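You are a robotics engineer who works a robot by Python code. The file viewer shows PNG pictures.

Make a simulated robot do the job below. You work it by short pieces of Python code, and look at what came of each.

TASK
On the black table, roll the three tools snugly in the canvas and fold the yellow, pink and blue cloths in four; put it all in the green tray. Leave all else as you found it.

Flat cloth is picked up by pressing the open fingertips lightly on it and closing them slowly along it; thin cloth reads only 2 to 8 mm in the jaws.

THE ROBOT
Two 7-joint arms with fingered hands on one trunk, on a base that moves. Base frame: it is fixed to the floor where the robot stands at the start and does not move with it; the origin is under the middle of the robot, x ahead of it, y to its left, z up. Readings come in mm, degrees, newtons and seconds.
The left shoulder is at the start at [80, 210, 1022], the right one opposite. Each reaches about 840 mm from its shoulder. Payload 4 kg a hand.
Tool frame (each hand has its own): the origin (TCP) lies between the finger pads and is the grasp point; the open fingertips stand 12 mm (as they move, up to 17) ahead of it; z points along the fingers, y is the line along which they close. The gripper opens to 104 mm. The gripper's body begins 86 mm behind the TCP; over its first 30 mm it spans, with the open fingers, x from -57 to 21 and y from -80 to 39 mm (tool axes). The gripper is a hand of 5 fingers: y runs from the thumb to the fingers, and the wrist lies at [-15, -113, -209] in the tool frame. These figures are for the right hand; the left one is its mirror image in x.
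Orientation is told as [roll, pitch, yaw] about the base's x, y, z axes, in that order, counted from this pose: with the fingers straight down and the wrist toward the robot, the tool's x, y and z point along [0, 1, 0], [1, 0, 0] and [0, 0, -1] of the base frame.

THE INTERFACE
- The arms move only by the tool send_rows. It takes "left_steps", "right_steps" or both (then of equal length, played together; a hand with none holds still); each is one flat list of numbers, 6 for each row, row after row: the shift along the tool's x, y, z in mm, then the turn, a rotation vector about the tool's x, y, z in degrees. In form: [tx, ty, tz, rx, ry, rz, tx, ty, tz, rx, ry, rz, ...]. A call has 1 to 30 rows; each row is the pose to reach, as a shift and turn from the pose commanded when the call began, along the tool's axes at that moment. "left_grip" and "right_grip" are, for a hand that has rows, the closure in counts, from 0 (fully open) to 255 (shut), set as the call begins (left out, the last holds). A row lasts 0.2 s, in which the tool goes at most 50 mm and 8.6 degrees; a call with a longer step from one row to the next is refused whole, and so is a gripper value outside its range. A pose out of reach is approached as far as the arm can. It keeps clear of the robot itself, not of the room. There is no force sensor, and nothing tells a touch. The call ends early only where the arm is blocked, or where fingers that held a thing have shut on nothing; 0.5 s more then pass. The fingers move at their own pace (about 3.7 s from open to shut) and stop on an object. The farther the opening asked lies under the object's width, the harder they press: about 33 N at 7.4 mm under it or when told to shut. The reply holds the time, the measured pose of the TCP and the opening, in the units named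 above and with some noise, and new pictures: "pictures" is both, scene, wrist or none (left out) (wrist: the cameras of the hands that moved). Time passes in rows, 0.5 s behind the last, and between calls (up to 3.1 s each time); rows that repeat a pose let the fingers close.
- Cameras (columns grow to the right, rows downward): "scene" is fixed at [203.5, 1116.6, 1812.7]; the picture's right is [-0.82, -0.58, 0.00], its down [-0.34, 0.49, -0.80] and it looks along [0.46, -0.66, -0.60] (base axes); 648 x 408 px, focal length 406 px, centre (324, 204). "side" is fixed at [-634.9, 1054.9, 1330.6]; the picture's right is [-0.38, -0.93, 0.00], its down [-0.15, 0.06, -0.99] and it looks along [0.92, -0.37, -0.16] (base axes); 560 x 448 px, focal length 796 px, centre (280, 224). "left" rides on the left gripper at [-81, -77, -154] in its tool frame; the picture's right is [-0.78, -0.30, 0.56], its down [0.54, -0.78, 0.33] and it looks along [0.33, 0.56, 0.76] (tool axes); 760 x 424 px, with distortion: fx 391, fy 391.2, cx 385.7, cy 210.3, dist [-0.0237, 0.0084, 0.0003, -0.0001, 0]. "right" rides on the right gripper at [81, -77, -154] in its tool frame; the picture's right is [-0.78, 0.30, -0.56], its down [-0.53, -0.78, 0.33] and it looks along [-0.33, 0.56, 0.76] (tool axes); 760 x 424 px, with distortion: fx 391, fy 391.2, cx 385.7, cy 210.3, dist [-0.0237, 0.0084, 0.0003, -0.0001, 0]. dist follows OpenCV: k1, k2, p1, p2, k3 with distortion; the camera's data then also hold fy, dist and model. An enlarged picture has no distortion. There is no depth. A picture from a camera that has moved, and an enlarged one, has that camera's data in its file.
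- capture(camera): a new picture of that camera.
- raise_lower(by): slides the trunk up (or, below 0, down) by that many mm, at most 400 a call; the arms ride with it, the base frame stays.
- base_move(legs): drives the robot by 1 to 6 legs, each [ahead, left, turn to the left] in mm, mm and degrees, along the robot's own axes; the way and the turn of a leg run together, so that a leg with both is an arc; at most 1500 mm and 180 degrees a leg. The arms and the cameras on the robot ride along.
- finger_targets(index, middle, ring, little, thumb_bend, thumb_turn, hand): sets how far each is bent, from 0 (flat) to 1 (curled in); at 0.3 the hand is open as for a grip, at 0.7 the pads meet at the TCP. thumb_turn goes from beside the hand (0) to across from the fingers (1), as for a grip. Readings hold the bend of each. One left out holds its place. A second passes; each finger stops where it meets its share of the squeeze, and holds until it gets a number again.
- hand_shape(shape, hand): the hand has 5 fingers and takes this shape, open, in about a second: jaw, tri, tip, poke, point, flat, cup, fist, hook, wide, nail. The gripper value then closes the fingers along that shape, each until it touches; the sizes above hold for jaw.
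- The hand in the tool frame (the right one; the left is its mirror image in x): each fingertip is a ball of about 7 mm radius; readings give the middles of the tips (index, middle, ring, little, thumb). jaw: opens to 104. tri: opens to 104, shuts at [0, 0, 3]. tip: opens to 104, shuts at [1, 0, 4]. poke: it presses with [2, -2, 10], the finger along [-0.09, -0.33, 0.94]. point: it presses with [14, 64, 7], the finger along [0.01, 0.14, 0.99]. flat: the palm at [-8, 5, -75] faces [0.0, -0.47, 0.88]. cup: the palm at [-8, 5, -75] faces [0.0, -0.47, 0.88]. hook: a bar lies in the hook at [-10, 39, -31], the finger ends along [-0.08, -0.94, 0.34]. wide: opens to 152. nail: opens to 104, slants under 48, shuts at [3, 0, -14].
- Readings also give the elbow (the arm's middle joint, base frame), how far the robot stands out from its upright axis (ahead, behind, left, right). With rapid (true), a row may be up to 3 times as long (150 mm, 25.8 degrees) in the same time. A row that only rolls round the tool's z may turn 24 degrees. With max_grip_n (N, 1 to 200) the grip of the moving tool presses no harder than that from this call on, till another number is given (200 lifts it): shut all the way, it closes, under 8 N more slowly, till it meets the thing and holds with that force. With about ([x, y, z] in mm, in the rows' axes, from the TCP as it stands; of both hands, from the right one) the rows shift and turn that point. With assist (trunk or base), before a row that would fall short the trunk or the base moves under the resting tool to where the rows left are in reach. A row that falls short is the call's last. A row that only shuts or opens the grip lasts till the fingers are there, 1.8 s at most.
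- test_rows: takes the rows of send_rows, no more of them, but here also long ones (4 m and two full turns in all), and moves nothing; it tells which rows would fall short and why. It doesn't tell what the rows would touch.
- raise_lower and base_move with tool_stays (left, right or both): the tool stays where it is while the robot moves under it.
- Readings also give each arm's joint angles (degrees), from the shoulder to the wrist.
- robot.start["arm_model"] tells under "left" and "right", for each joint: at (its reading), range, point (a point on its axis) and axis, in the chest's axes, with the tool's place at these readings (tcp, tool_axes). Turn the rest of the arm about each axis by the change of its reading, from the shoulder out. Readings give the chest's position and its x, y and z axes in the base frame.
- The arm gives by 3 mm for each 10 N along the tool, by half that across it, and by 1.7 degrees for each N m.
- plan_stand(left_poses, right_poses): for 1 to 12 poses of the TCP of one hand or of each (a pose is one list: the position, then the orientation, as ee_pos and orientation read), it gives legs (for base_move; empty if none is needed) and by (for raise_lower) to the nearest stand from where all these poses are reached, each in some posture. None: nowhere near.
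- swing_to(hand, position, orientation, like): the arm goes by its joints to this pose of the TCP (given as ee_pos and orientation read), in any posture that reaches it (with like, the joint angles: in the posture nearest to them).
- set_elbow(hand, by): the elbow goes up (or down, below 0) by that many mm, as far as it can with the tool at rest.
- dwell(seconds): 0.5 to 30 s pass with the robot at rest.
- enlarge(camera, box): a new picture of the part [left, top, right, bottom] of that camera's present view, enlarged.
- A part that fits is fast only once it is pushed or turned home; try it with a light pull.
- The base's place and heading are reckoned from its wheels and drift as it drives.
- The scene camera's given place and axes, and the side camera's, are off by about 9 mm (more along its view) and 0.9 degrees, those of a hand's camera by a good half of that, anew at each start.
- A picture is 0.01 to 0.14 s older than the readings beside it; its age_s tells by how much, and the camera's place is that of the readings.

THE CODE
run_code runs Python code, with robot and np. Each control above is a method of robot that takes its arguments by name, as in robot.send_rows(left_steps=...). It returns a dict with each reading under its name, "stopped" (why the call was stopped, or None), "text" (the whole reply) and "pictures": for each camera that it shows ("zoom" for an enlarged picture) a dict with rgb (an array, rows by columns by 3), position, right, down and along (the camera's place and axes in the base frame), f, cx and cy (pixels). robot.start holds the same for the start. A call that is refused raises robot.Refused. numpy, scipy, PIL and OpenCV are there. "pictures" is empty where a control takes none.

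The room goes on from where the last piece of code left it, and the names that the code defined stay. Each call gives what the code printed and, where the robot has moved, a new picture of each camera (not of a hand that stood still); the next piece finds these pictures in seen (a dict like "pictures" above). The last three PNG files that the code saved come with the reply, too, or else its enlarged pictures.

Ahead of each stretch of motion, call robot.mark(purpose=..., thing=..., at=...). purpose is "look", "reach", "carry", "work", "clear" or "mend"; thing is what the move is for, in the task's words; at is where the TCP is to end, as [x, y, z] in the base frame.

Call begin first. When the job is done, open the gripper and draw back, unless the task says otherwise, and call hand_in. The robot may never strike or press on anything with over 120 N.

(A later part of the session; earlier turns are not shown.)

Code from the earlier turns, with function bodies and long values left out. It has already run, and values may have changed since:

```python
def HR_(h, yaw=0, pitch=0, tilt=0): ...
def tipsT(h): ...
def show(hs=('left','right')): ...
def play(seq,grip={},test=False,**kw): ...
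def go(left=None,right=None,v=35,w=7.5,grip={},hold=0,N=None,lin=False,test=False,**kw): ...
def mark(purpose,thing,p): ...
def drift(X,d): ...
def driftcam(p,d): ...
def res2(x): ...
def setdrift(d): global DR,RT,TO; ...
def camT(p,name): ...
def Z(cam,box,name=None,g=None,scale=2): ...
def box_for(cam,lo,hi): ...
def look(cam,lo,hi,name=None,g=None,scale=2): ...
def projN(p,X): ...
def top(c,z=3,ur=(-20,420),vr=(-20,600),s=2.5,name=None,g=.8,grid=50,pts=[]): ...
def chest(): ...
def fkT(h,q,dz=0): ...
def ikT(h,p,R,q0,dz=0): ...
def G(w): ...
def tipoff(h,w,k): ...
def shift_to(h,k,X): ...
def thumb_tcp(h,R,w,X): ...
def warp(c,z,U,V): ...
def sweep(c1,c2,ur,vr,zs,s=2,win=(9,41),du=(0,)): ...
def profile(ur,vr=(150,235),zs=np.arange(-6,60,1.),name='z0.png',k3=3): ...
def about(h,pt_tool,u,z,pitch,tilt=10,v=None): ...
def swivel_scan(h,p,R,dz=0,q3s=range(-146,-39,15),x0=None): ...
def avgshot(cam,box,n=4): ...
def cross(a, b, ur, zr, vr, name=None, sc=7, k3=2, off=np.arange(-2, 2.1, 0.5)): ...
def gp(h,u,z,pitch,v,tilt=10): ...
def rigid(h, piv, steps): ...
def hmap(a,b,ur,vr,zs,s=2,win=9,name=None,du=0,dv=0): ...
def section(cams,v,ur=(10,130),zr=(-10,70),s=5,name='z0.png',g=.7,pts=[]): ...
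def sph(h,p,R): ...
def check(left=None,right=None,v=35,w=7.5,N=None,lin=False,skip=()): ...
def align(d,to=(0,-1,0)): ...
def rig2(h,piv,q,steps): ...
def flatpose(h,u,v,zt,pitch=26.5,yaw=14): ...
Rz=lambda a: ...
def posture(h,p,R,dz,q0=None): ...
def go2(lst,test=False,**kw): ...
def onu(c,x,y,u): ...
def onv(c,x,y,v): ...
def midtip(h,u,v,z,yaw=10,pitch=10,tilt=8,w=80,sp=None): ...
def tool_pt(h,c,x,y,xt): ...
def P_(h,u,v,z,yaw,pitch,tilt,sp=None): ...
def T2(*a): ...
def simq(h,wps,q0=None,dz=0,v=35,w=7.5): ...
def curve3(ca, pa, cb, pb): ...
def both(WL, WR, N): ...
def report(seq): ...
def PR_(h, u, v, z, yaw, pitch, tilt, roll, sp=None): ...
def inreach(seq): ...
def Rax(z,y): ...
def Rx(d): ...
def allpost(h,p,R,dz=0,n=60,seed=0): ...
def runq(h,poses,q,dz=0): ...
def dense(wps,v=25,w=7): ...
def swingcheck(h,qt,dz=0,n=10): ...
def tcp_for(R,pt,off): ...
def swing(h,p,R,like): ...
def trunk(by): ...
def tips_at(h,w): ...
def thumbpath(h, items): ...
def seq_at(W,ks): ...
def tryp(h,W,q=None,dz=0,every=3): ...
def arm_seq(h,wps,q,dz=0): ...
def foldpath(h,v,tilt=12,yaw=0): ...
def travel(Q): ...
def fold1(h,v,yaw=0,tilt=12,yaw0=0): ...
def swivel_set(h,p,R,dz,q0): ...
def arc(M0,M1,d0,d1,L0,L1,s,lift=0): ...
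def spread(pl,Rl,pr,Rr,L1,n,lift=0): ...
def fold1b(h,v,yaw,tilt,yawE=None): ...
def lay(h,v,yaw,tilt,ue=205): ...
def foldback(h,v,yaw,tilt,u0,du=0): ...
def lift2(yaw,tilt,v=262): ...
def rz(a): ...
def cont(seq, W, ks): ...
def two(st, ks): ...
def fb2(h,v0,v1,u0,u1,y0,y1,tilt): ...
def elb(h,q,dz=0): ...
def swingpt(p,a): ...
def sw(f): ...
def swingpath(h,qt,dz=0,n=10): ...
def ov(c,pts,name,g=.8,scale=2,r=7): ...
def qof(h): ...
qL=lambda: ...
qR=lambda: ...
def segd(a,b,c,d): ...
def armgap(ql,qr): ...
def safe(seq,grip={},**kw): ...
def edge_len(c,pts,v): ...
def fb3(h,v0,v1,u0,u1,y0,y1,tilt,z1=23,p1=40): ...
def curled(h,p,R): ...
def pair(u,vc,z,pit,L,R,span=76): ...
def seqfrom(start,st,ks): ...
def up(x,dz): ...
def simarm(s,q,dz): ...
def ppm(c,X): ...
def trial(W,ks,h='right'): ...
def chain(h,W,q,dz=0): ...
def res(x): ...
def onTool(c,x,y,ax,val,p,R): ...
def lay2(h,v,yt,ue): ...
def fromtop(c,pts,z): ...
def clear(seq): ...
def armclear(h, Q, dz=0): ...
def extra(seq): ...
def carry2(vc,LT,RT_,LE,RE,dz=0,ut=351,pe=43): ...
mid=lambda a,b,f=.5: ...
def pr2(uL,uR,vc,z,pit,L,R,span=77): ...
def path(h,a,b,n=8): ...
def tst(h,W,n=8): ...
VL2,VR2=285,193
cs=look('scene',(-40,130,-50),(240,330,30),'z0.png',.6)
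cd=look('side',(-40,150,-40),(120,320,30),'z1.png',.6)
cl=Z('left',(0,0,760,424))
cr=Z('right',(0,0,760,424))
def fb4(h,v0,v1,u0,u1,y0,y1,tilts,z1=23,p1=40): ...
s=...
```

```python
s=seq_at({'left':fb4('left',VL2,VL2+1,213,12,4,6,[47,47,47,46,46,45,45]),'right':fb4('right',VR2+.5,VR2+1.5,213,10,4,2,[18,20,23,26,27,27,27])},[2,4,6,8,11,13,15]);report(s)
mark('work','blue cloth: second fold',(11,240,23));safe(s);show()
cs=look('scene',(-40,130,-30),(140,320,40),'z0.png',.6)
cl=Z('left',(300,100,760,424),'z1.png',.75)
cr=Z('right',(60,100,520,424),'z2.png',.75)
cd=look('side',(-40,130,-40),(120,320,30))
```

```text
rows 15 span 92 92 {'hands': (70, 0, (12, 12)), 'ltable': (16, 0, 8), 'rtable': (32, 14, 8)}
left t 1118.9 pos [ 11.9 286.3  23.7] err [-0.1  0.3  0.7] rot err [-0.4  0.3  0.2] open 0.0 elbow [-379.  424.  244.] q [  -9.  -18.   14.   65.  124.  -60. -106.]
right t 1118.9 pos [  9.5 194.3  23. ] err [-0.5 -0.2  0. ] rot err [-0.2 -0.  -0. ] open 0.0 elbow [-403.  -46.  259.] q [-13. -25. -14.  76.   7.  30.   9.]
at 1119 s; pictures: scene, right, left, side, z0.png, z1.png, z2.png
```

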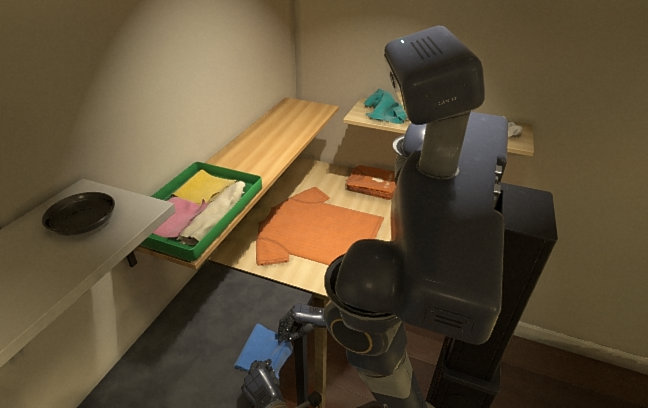

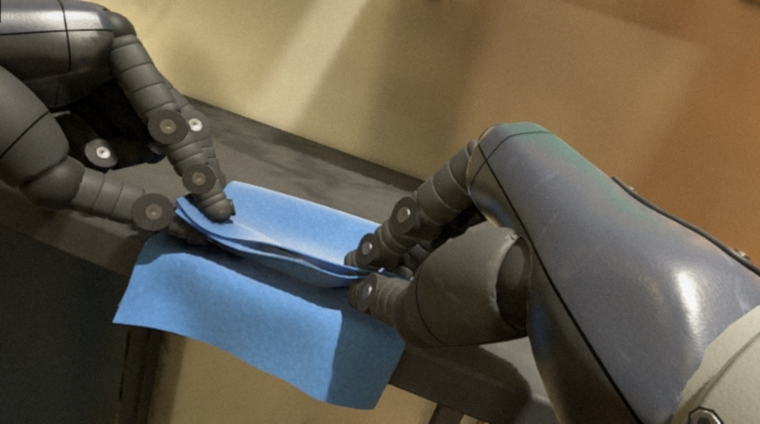

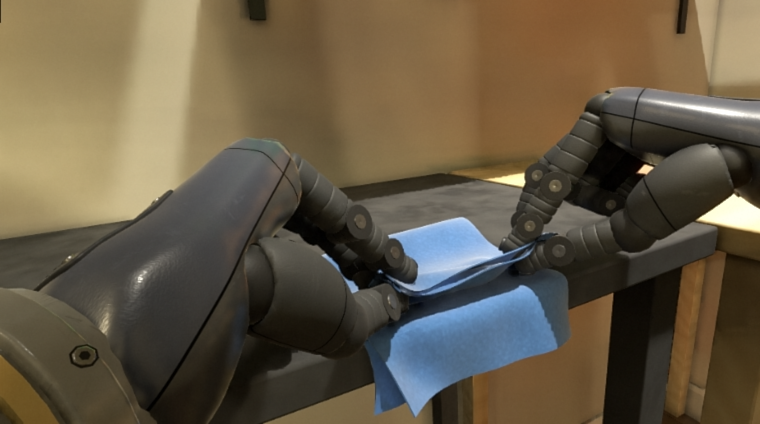

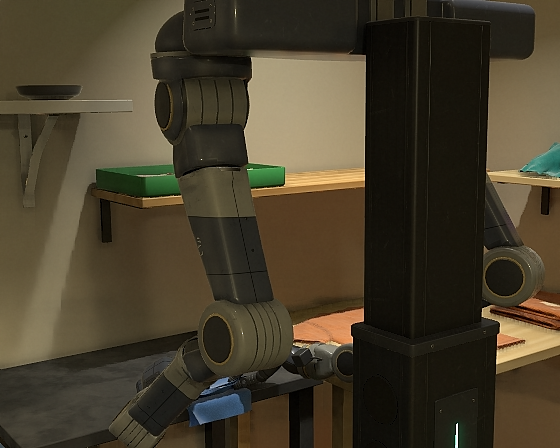

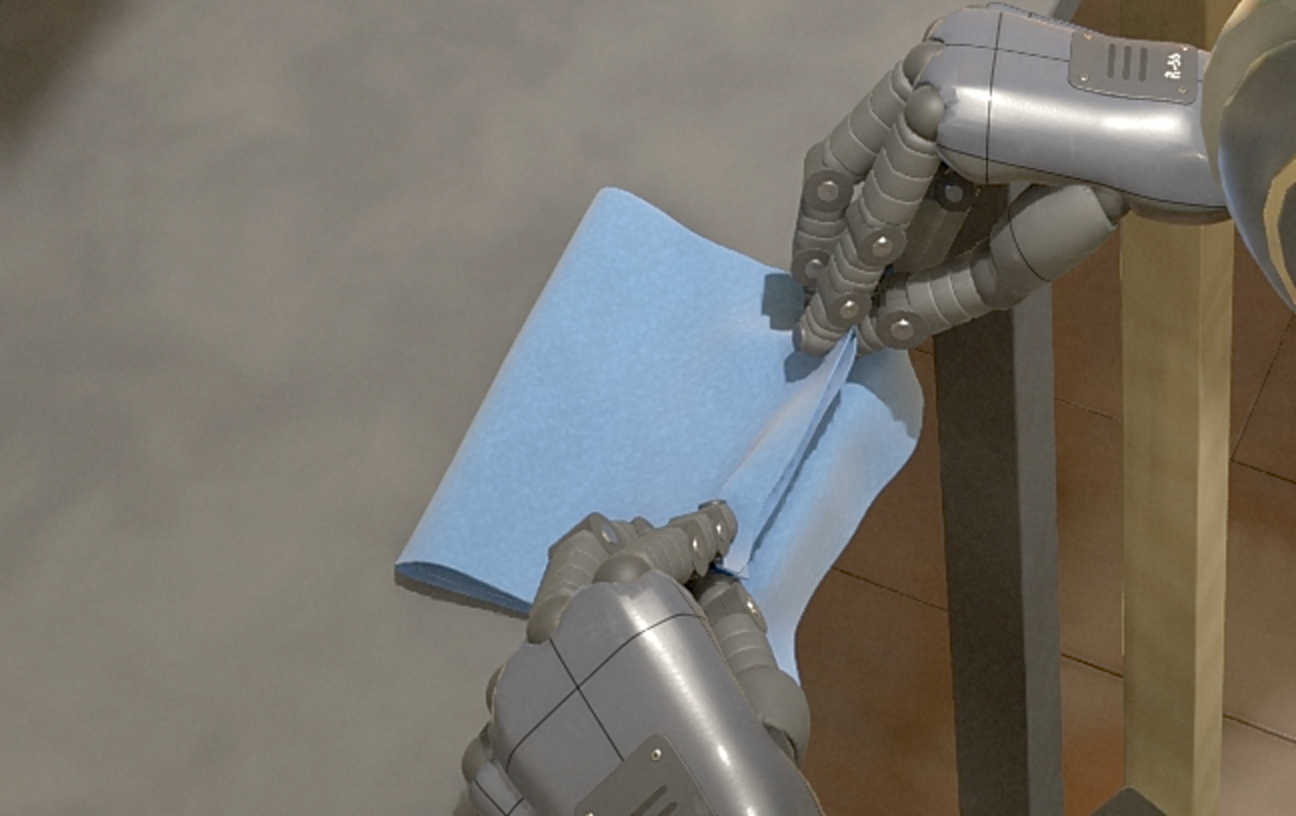

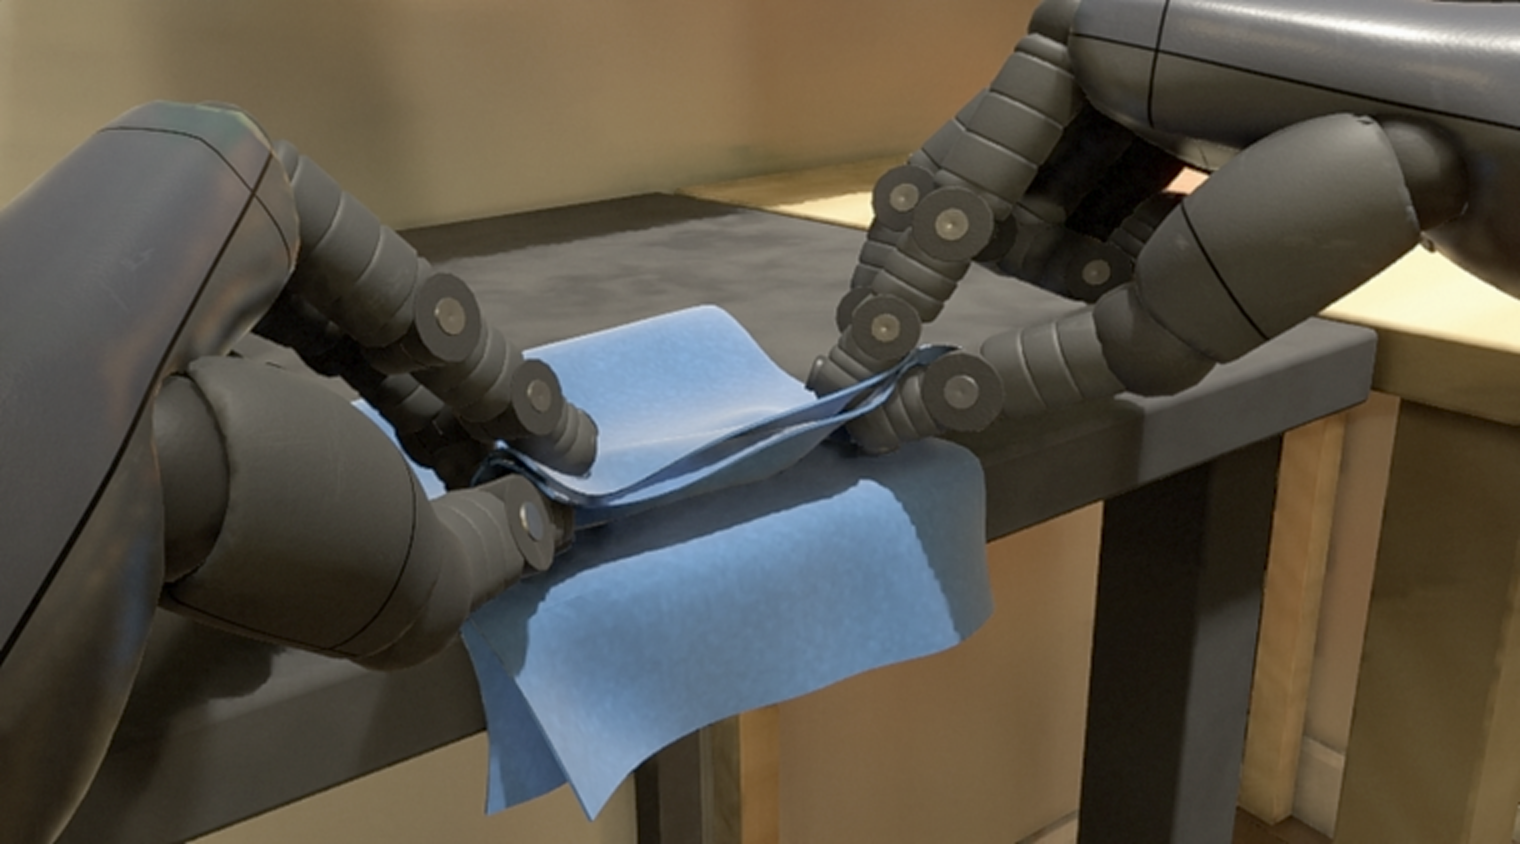

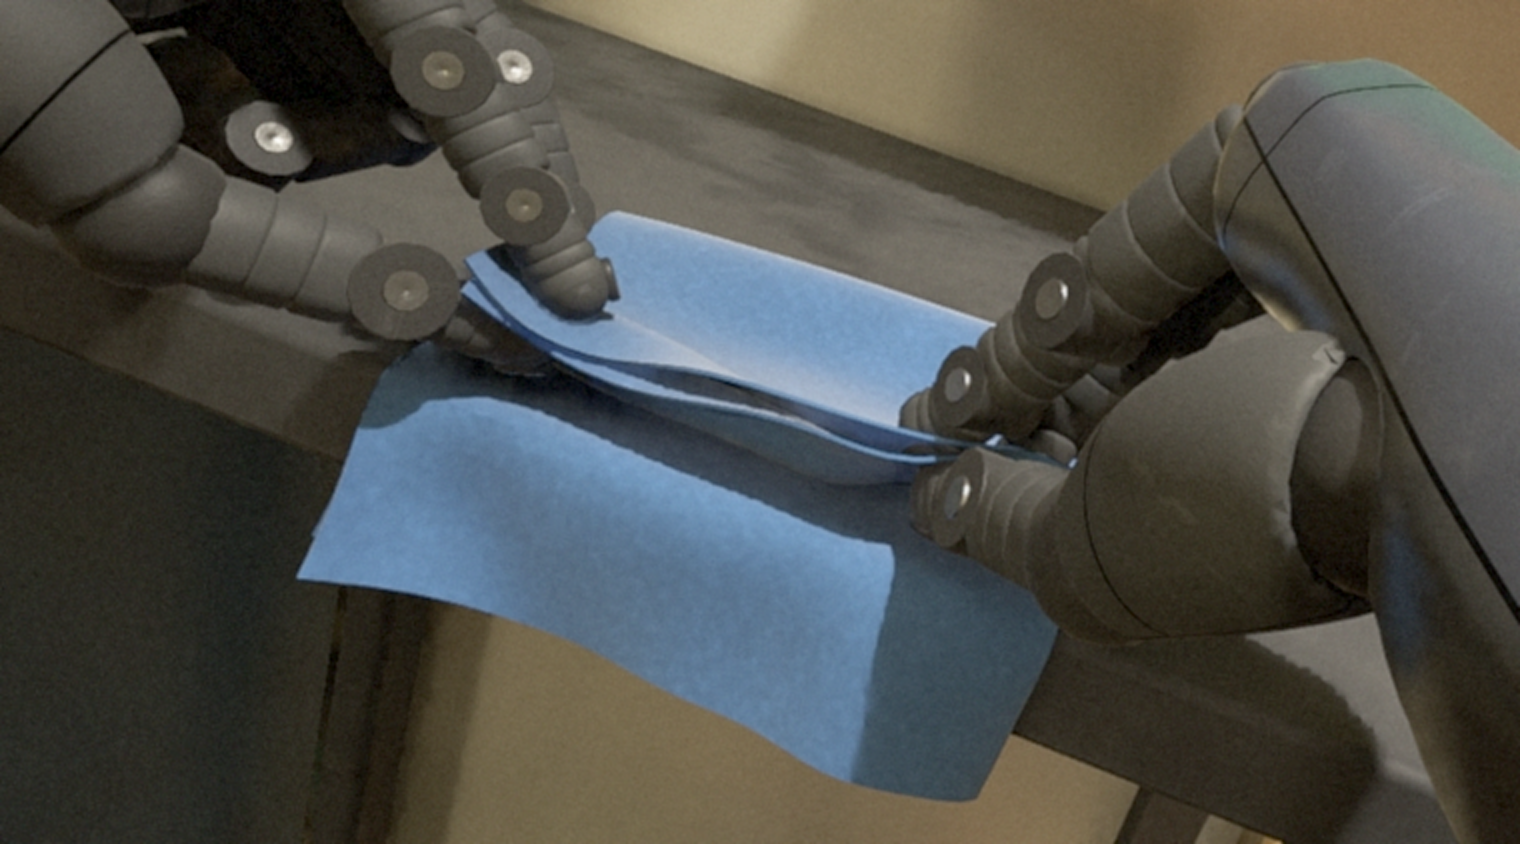

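```python
print('L1',T2((cl,488,815),(cr,313,537)),'L2',T2((cl,592,820),(cr,297,577),(cs,795,680)),'low apex',T2((cl,992,612),(cr,975,798)))
print('held apex',T2((cl,962,348),(cr,1075,462)),'L4',T2((cl,500,443),(cr,466,260)),'L3',T2((cl,495,455),(cr,463,290)))
print('lower hem L2',np.array(curve3(cr,[(297,577),(430,597),(550,630),(700,703),(830,775),(900,793),(975,798)],cl,[(592,820),(630,770),(700,728),(800,695),(880,668),(950,648),(985,628),(992,605)])))
print('top hem (upper)',np.array(curve3(cs,[(745,570),(760,510),(790,460),(820,405),(850,345)],cl,[(500,443),(550,480),(600,495),(660,472),(740,432),(820,400),(900,368),(925,348),(962,348)])))
print('top hem (lower)',np.array(curve3(cs,[(749,575),(752,545),(775,495),(805,445),(835,395),(857,345)],cl,[(495,455),(545,490),(600,507),(660,485),(740,452),(820,420),(890,395),(920,365)])))
print('far L',T2((cr,615,212),(cs,400,562)),'far R',T2((cl,712,306),(cs,608,188)))
print(tipsT('left')[[0,1,4]].round(1),tipsT('right')[[0,1,4]].round(1))
top(cs,6,(-60,160),(130,330),4,'z0.png',grid=20)
```

```text
L1 (array([-12.8, 306.9, -29.5]), [0.5, 0.5]) L2 (array([-27.4, 292.5, -21.4]), [2.8, 4.0, 6.6]) low apex (array([ -6.9, 175.1, -34.5]), [0.3, 0.3])
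held apex (array([  1.5, 179.3,  30.4]), [1.2, 1.2]) L4 (array([ -0.8, 293.7,  31.2]), [3.0, 3.0]) L3 (array([  0.6, 293.9,  26.7]), [4.7, 4.7])
lower hem L2 [[ -29.7  294.9  -22.7    0.6]
 [ -15.1  280.8  -30.7    0. ]
 [  -5.7  261.8  -36.2    0. ]
 [  40.6  242.6  -82.     0. ]
 [ 109.9  213.  -153.7    0. ]
 [ 139.6  189.5 -177.8    0. ]
 [  -6.6  175.1  -34.3    0. ]]
top hem (upper) [[ -8.4 285.9  27.4   0. ]
 [ -1.4 263.2  20.8   0. ]
 [ -3.8 247.4  25.4   0.1]
 [ -4.8 229.   28.3   0. ]
 [ -5.  208.   30.8   0.1]]
top hem (lower) [[ -9.6 286.   25.6   0.1]
 [ -3.8 273.3  18.8   0. ]
 [ -3.  256.6  19.8   0. ]
 [ -4.9 239.8  22.9   0. ]
 [ -6.6 222.6  25.7   0. ]
 [ -5.9 205.3  27.7   0. ]]
far L (array([ 91.6, 315.5,  13.5]), [1.1, 1.1]) far R (array([ 98.2, 176.9,  17.8]), [0.4, 0.4])
[[  6.4 277.1  25.9]
 [ 16.2 290.1  15.3]
 [  4.5 286.6  14.5]] [[  7.6 204.2  24. ]
 [ 12.3 187.8  17.2]
 [  5.1 197.6  16.3]]
at 1119 s; pictures: z0.png
```

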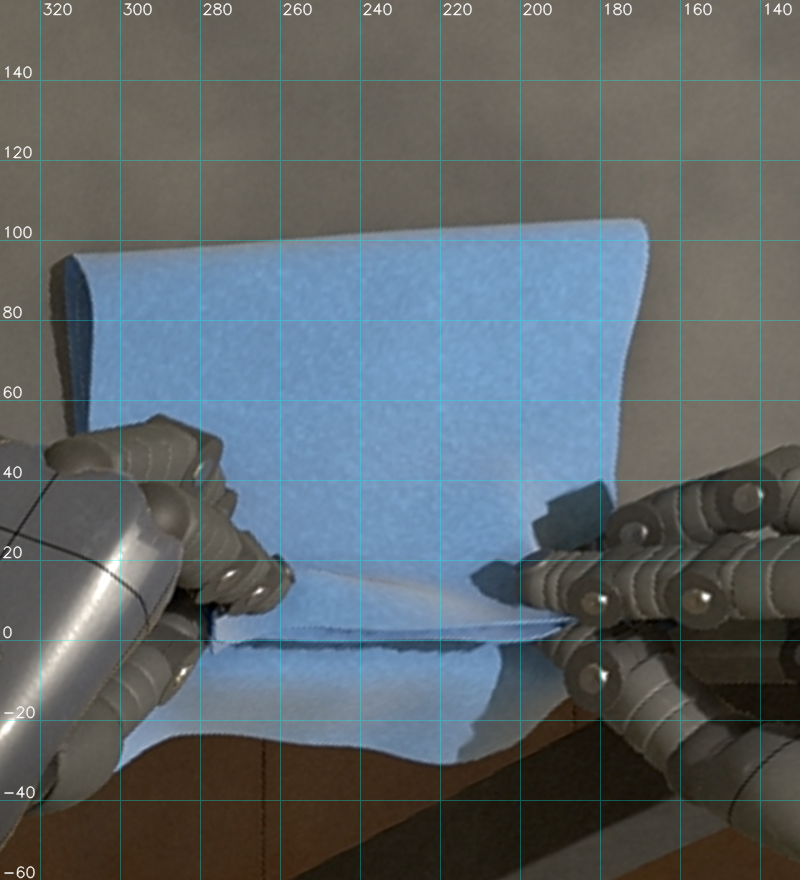

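```python
RL=HR_('left',6,44,45);RR=HR_('right',2,44,27)
s=seq_at({'left':[(np.array([2,287,25.]),HR_('left',6,42,45)),(np.array([-9,288,20.]),RL)],'right':[(np.array([-2,195,25.]),HR_('right',2,42,27)),(np.array([-15,196,18.]),RR)]},[3,6]);report(s)
safe(s);show()
cs=look('scene',(-60,130,-40),(120,320,40),'z0.png',.6)
cl=Z('left',(300,140,700,424),'z1.png',.75)
cr=Z('right',(60,140,460,424),'z2.png',.75)
```

```text
rows 6 span 92 92 {'hands': (73, 0, (12, 12)), 'ltable': (15, 5, 8), 'rtable': (31, 5, 8)}
left t 1120.8 pos [ -9.3 287.4  20.1] err [-0.3 -0.6  0.1] rot err [-0.4  0.2  0.1] open 0.0 elbow [-384.  420.  246.] q [  -6.  -19.   14.   62.  127.  -66. -113.]
right t 1120.8 pos [-15.7 195.5  18.2] err [-0.7 -0.5  0.2] rot err [-0.2  0.2 -0.1] open 0.0 elbow [-411.  -45.  264.] q [-12. -27. -16.  72.   7.  39.   7.]
at 1122 s; pictures: scene, right, left, side, z0.png, z1.png, z2.png
```

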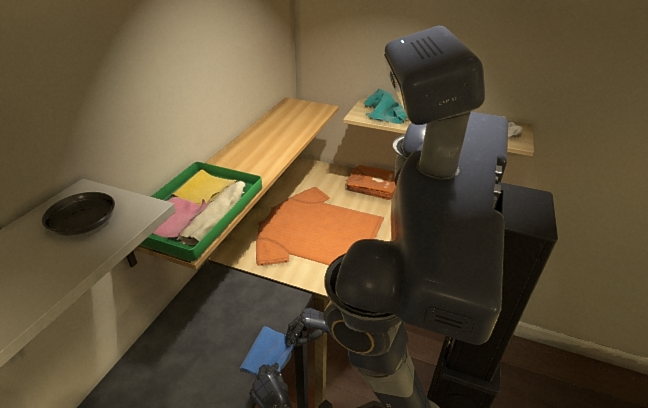

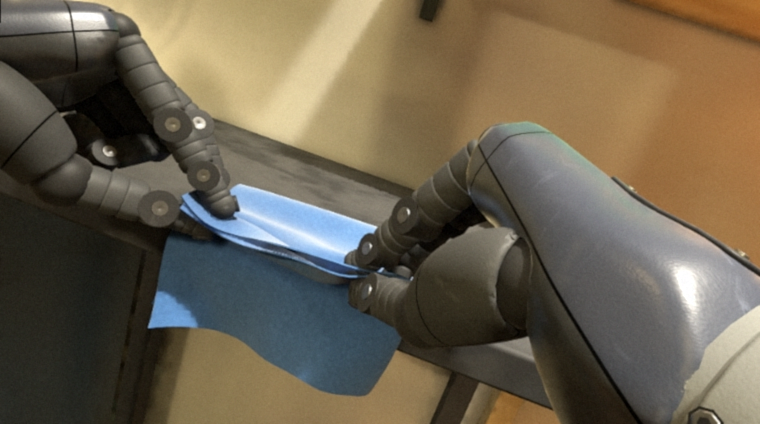

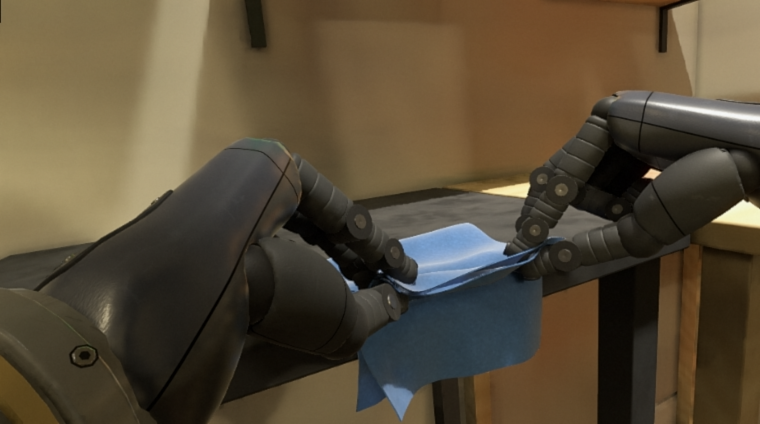

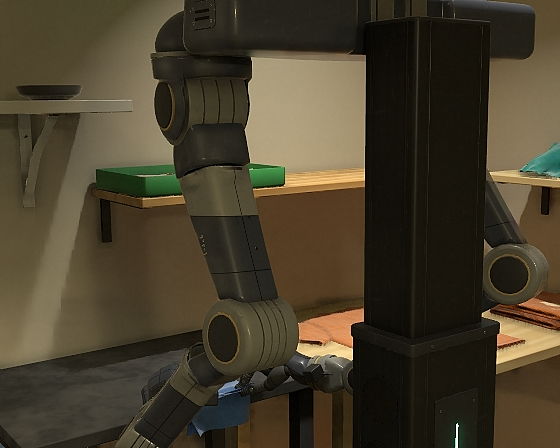

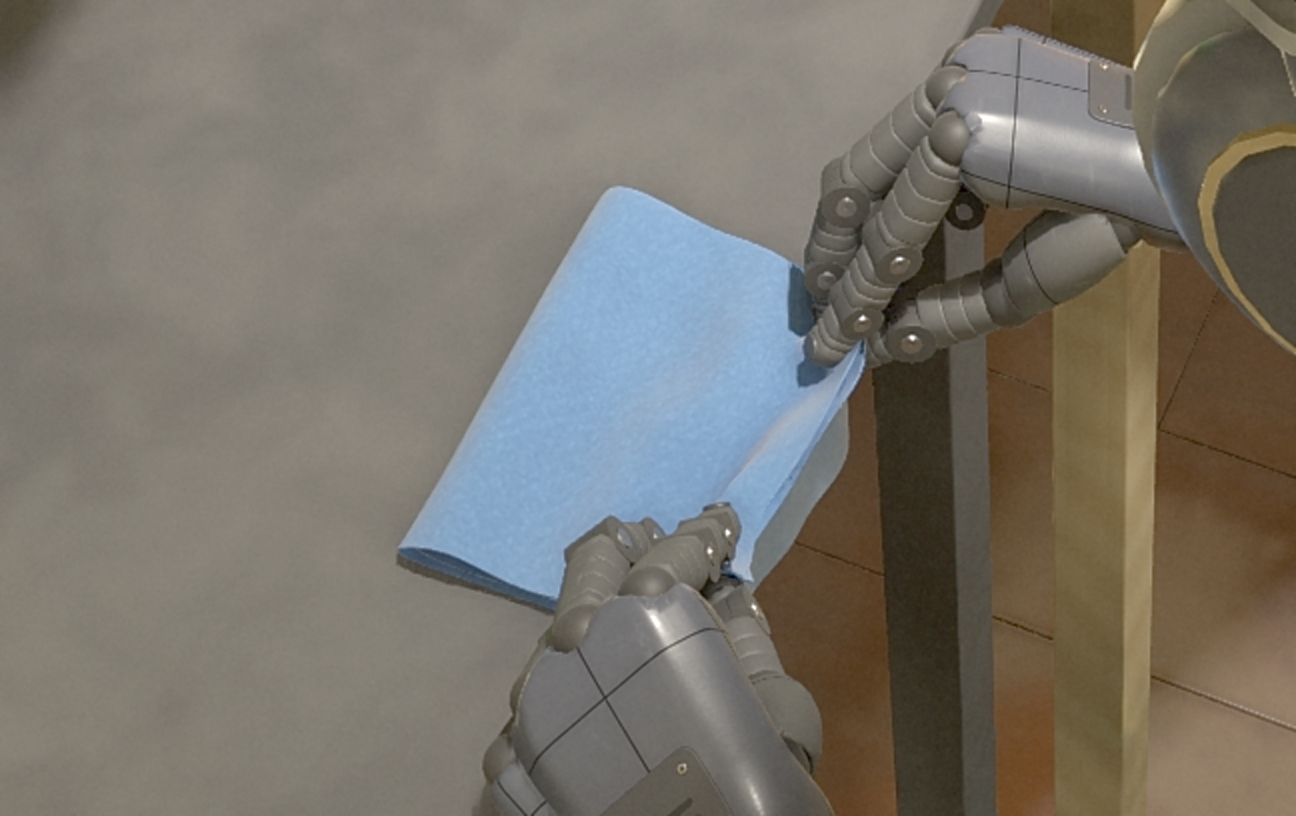

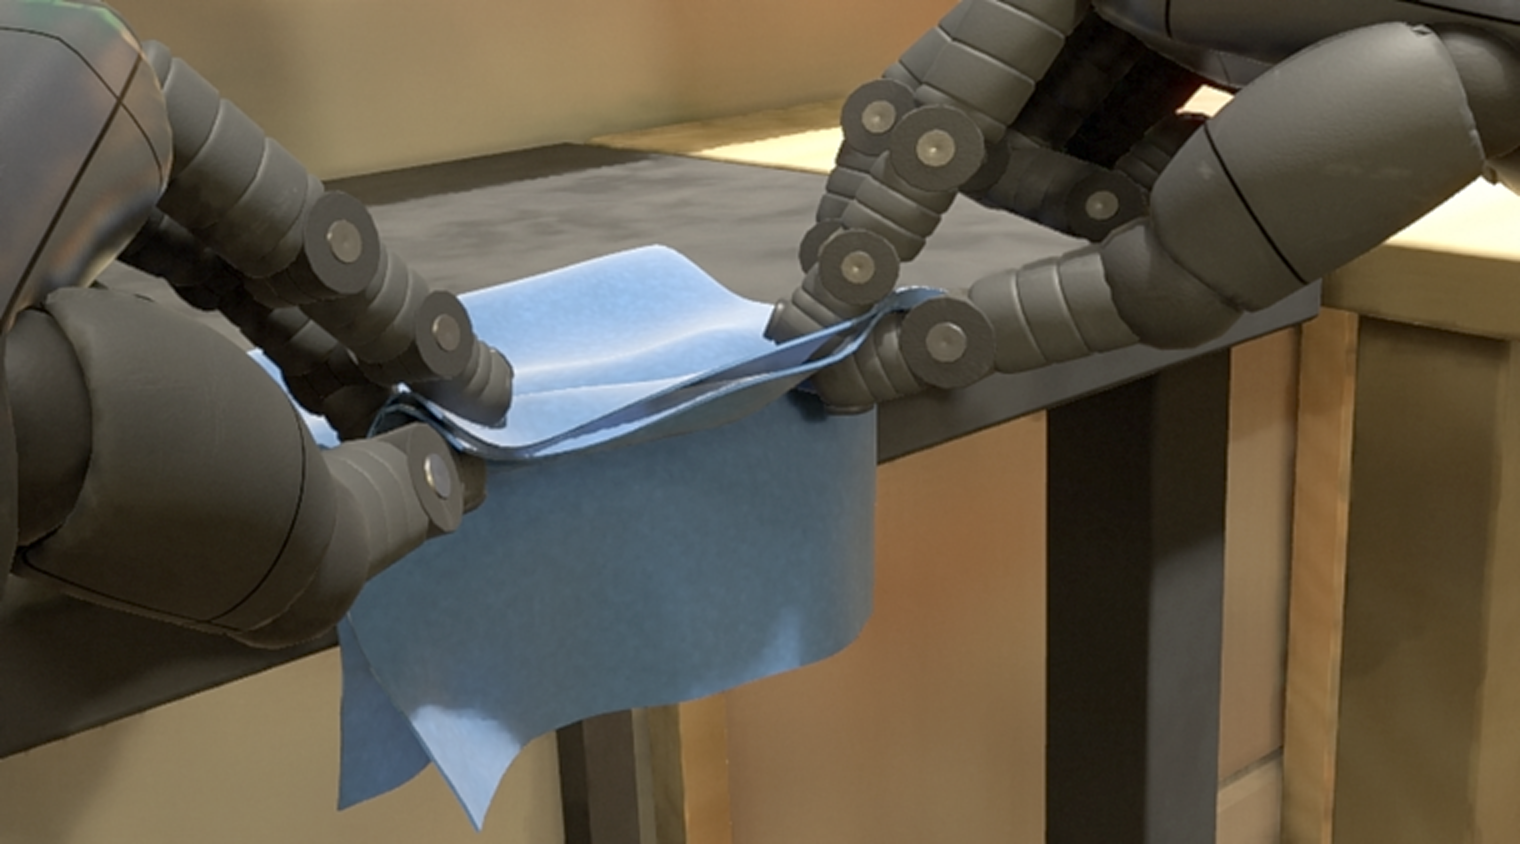

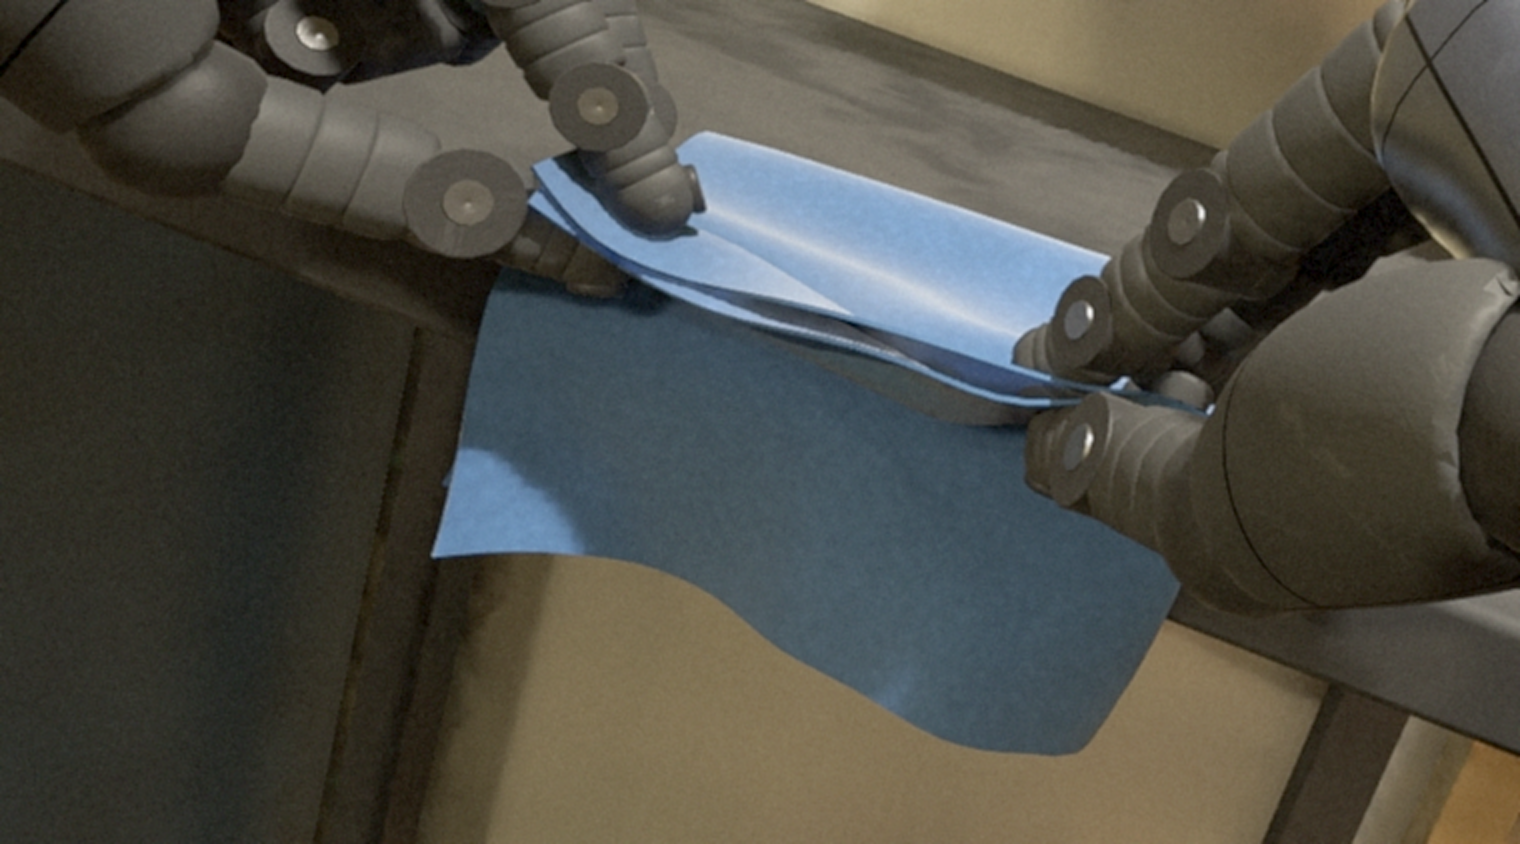

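```python
print('L1',T2((cl,339,810),(cr,443,485)),'L2',T2((cl,480,829),(cr,432,557)),'low apex',T2((cl,872,612),(cr,1080,750)))
print('top hem (upper)',np.array(curve3(cs,[(748,578),(762,520),(795,470),(828,415),(860,352)],cl,[(403,388),(450,425),(505,452),(580,428),(680,385),(780,348),(870,315),(900,292),(945,290)])))
print('far L',T2((cr,706,131),(cs,402,548)),'far R',T2((cl,657,245),(cs,618,187)))
top(cs,6,(-60,160),(130,330),4,'z0.png',grid=20)
```

```text
L1 (array([ -9. , 309.3, -47.2]), [0.2, 0.2]) L2 (array([-31.8, 293.1, -42.8]), [0.4, 0.4]) low apex (array([ -4. , 180.6, -53.4]), [0.5, 0.5])
top hem (upper) [[-30.6 289.7  23.9   0. ]
 [-23.5 266.6  15.8   0. ]
 [-26.7 249.7  19.7   0. ]
 [-28.8 230.4  22.6   0.2]
 [-29.3 207.5  24.7   0.2]]
far L (array([ 74.5, 315.3,  11.9]), [1.4, 1.4]) far R (array([ 74.3, 176.1,  17.3]), [0.1, 0.1])
at 1122 s; pictures: z0.png
```

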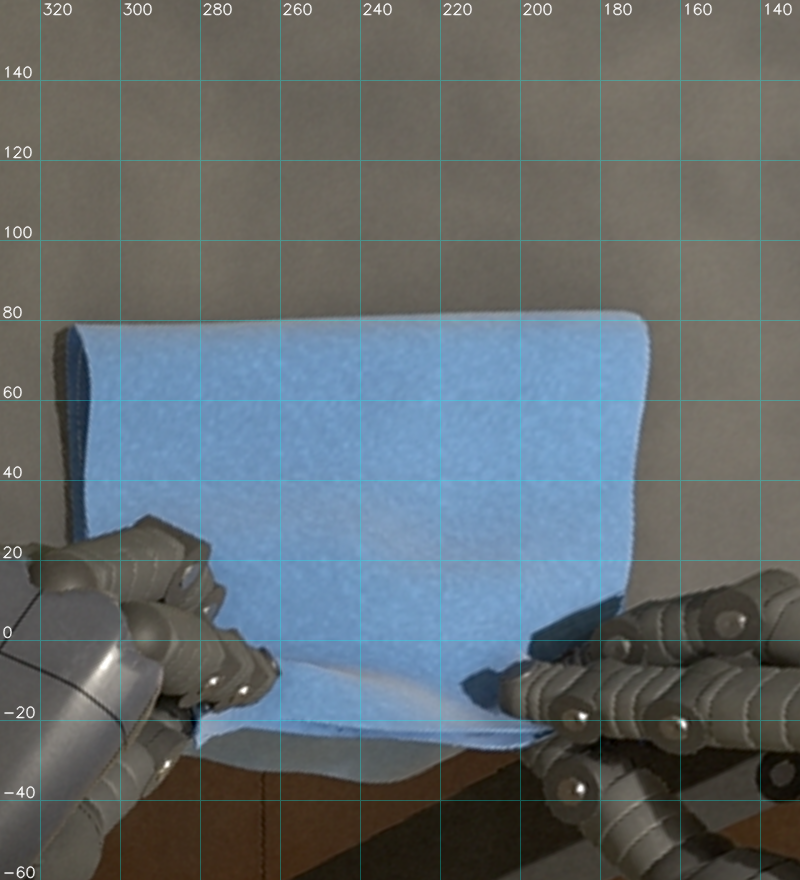

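```python
def wp(h,v,L): return [P_(h,u,v,z,y,p,t) for u,z,y,p,t in L]
UL=[(8,52,6,38,45),(52,88,5,32,46),(105,98,5,24,46),(160,72,4,17,47),(200,42,4,13,47),(227,27,4,12,47)]
UR=[(5,52,2,38,27),(50,88,2,32,27),(105,98,3,24,26),(160,72,4,17,23),(200,42,4,13,20),(227,27,4,12,18)]
s=seq_at({'left':wp('left',287.5,UL),'right':wp('right',195.5,UR)},[2,5,8,11,13,16]);report(s);print(inreach(s));o=simarm(s,{'left':qL(),'right':qR()},0)
FL=[(212,62,4,14,47),(172,100,4,18,47),(112,113,5,24,46),(54,85,5,32,46),(14,50,6,38,45),(0,24,6,42,45)]
FR=[(212,62,4,14,20),(172,100,4,18,23),(111,113,3,24,26),(52,85,2,32,27),(11,50,2,38,27),(-4,23,2,42,27)]
full=cont(s,{'left':wp('left',287.5,FL),'right':wp('right',195.5,FR)},[2,5,8,11,14,16]);report(full);simarm(full,{'left':qL(),'right':qR()},0)
```

```text
rows 16 span 92 92 {'hands': (71, 15, (12, 12)), 'ltable': (15, 15, 8), 'rtable': (43, 15, 8)}
True
   left (40, np.float64(0.0), 165, 8) [ -9.  22.  29.  45.  66. -52. -52.] [-172.  389.  239.]
   right (37, np.float64(0.0), 182, 8) [-10.  17. -11.  63.   6. -28.  19.] [-198.    0.  229.]
rows 32 span 92 92 {'hands': (71, 16, (12, 12)), 'ltable': (15, 15, 8), 'rtable': (32, 31, 8)}
   left (40, np.float64(0.0), 160, 10) [  -3.  -19.   12.   64.  122.  -64. -108.] [-382.  413.  245.]
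   right (37, np.float64(0.0), 182, 8) [-11. -26. -16.  74.   6.  34.   9.] [-410.  -44.  262.]
at 1122 s; pictures: scene, side
```

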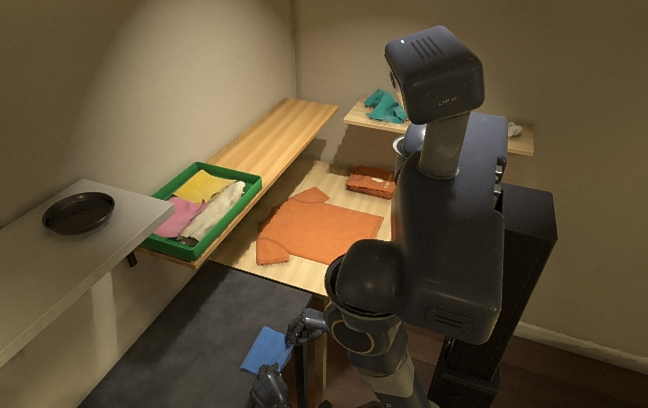

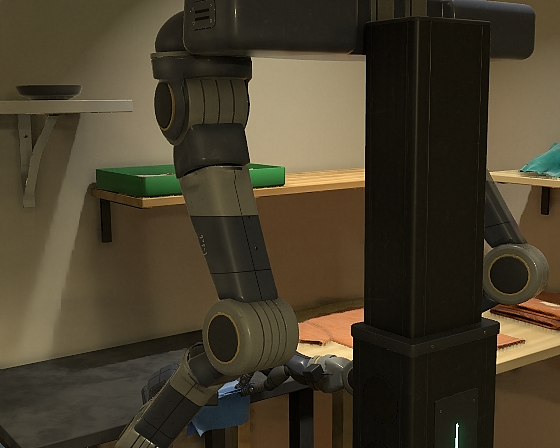

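```python
mark('mend','blue cloth: lay the slid strip again',(227,241,27));safe(s);show()
cs=look('scene',(-40,130,-50),(240,330,30),'z0.png',.6)
cd=look('side',(-40,150,-40),(120,320,30),'z1.png',.6)
top(cs,2,(-60,260),(120,360),3,'z2.png',grid=20)
```

```text
left t 1125.7 pos [226.7 287.4  26.8] err [-0.3 -0.1 -0.2] rot err [-0.1  0.2  0.2] open 0.0 elbow [-172.  380.  239.] q [-13.  22.  37.  46.  63. -54. -52.]
right t 1125.7 pos [227.3 195.3  26.9] err [ 0.3 -0.2 -0.1] rot err [-0.   0.  -0.1] open 0.0 elbow [-201.    2.  229.] q [-11.  16. -10.  64.   6. -28.  18.]
at 1126 s; pictures: scene, right, left, side, z0.png, z1.png, z2.png
```

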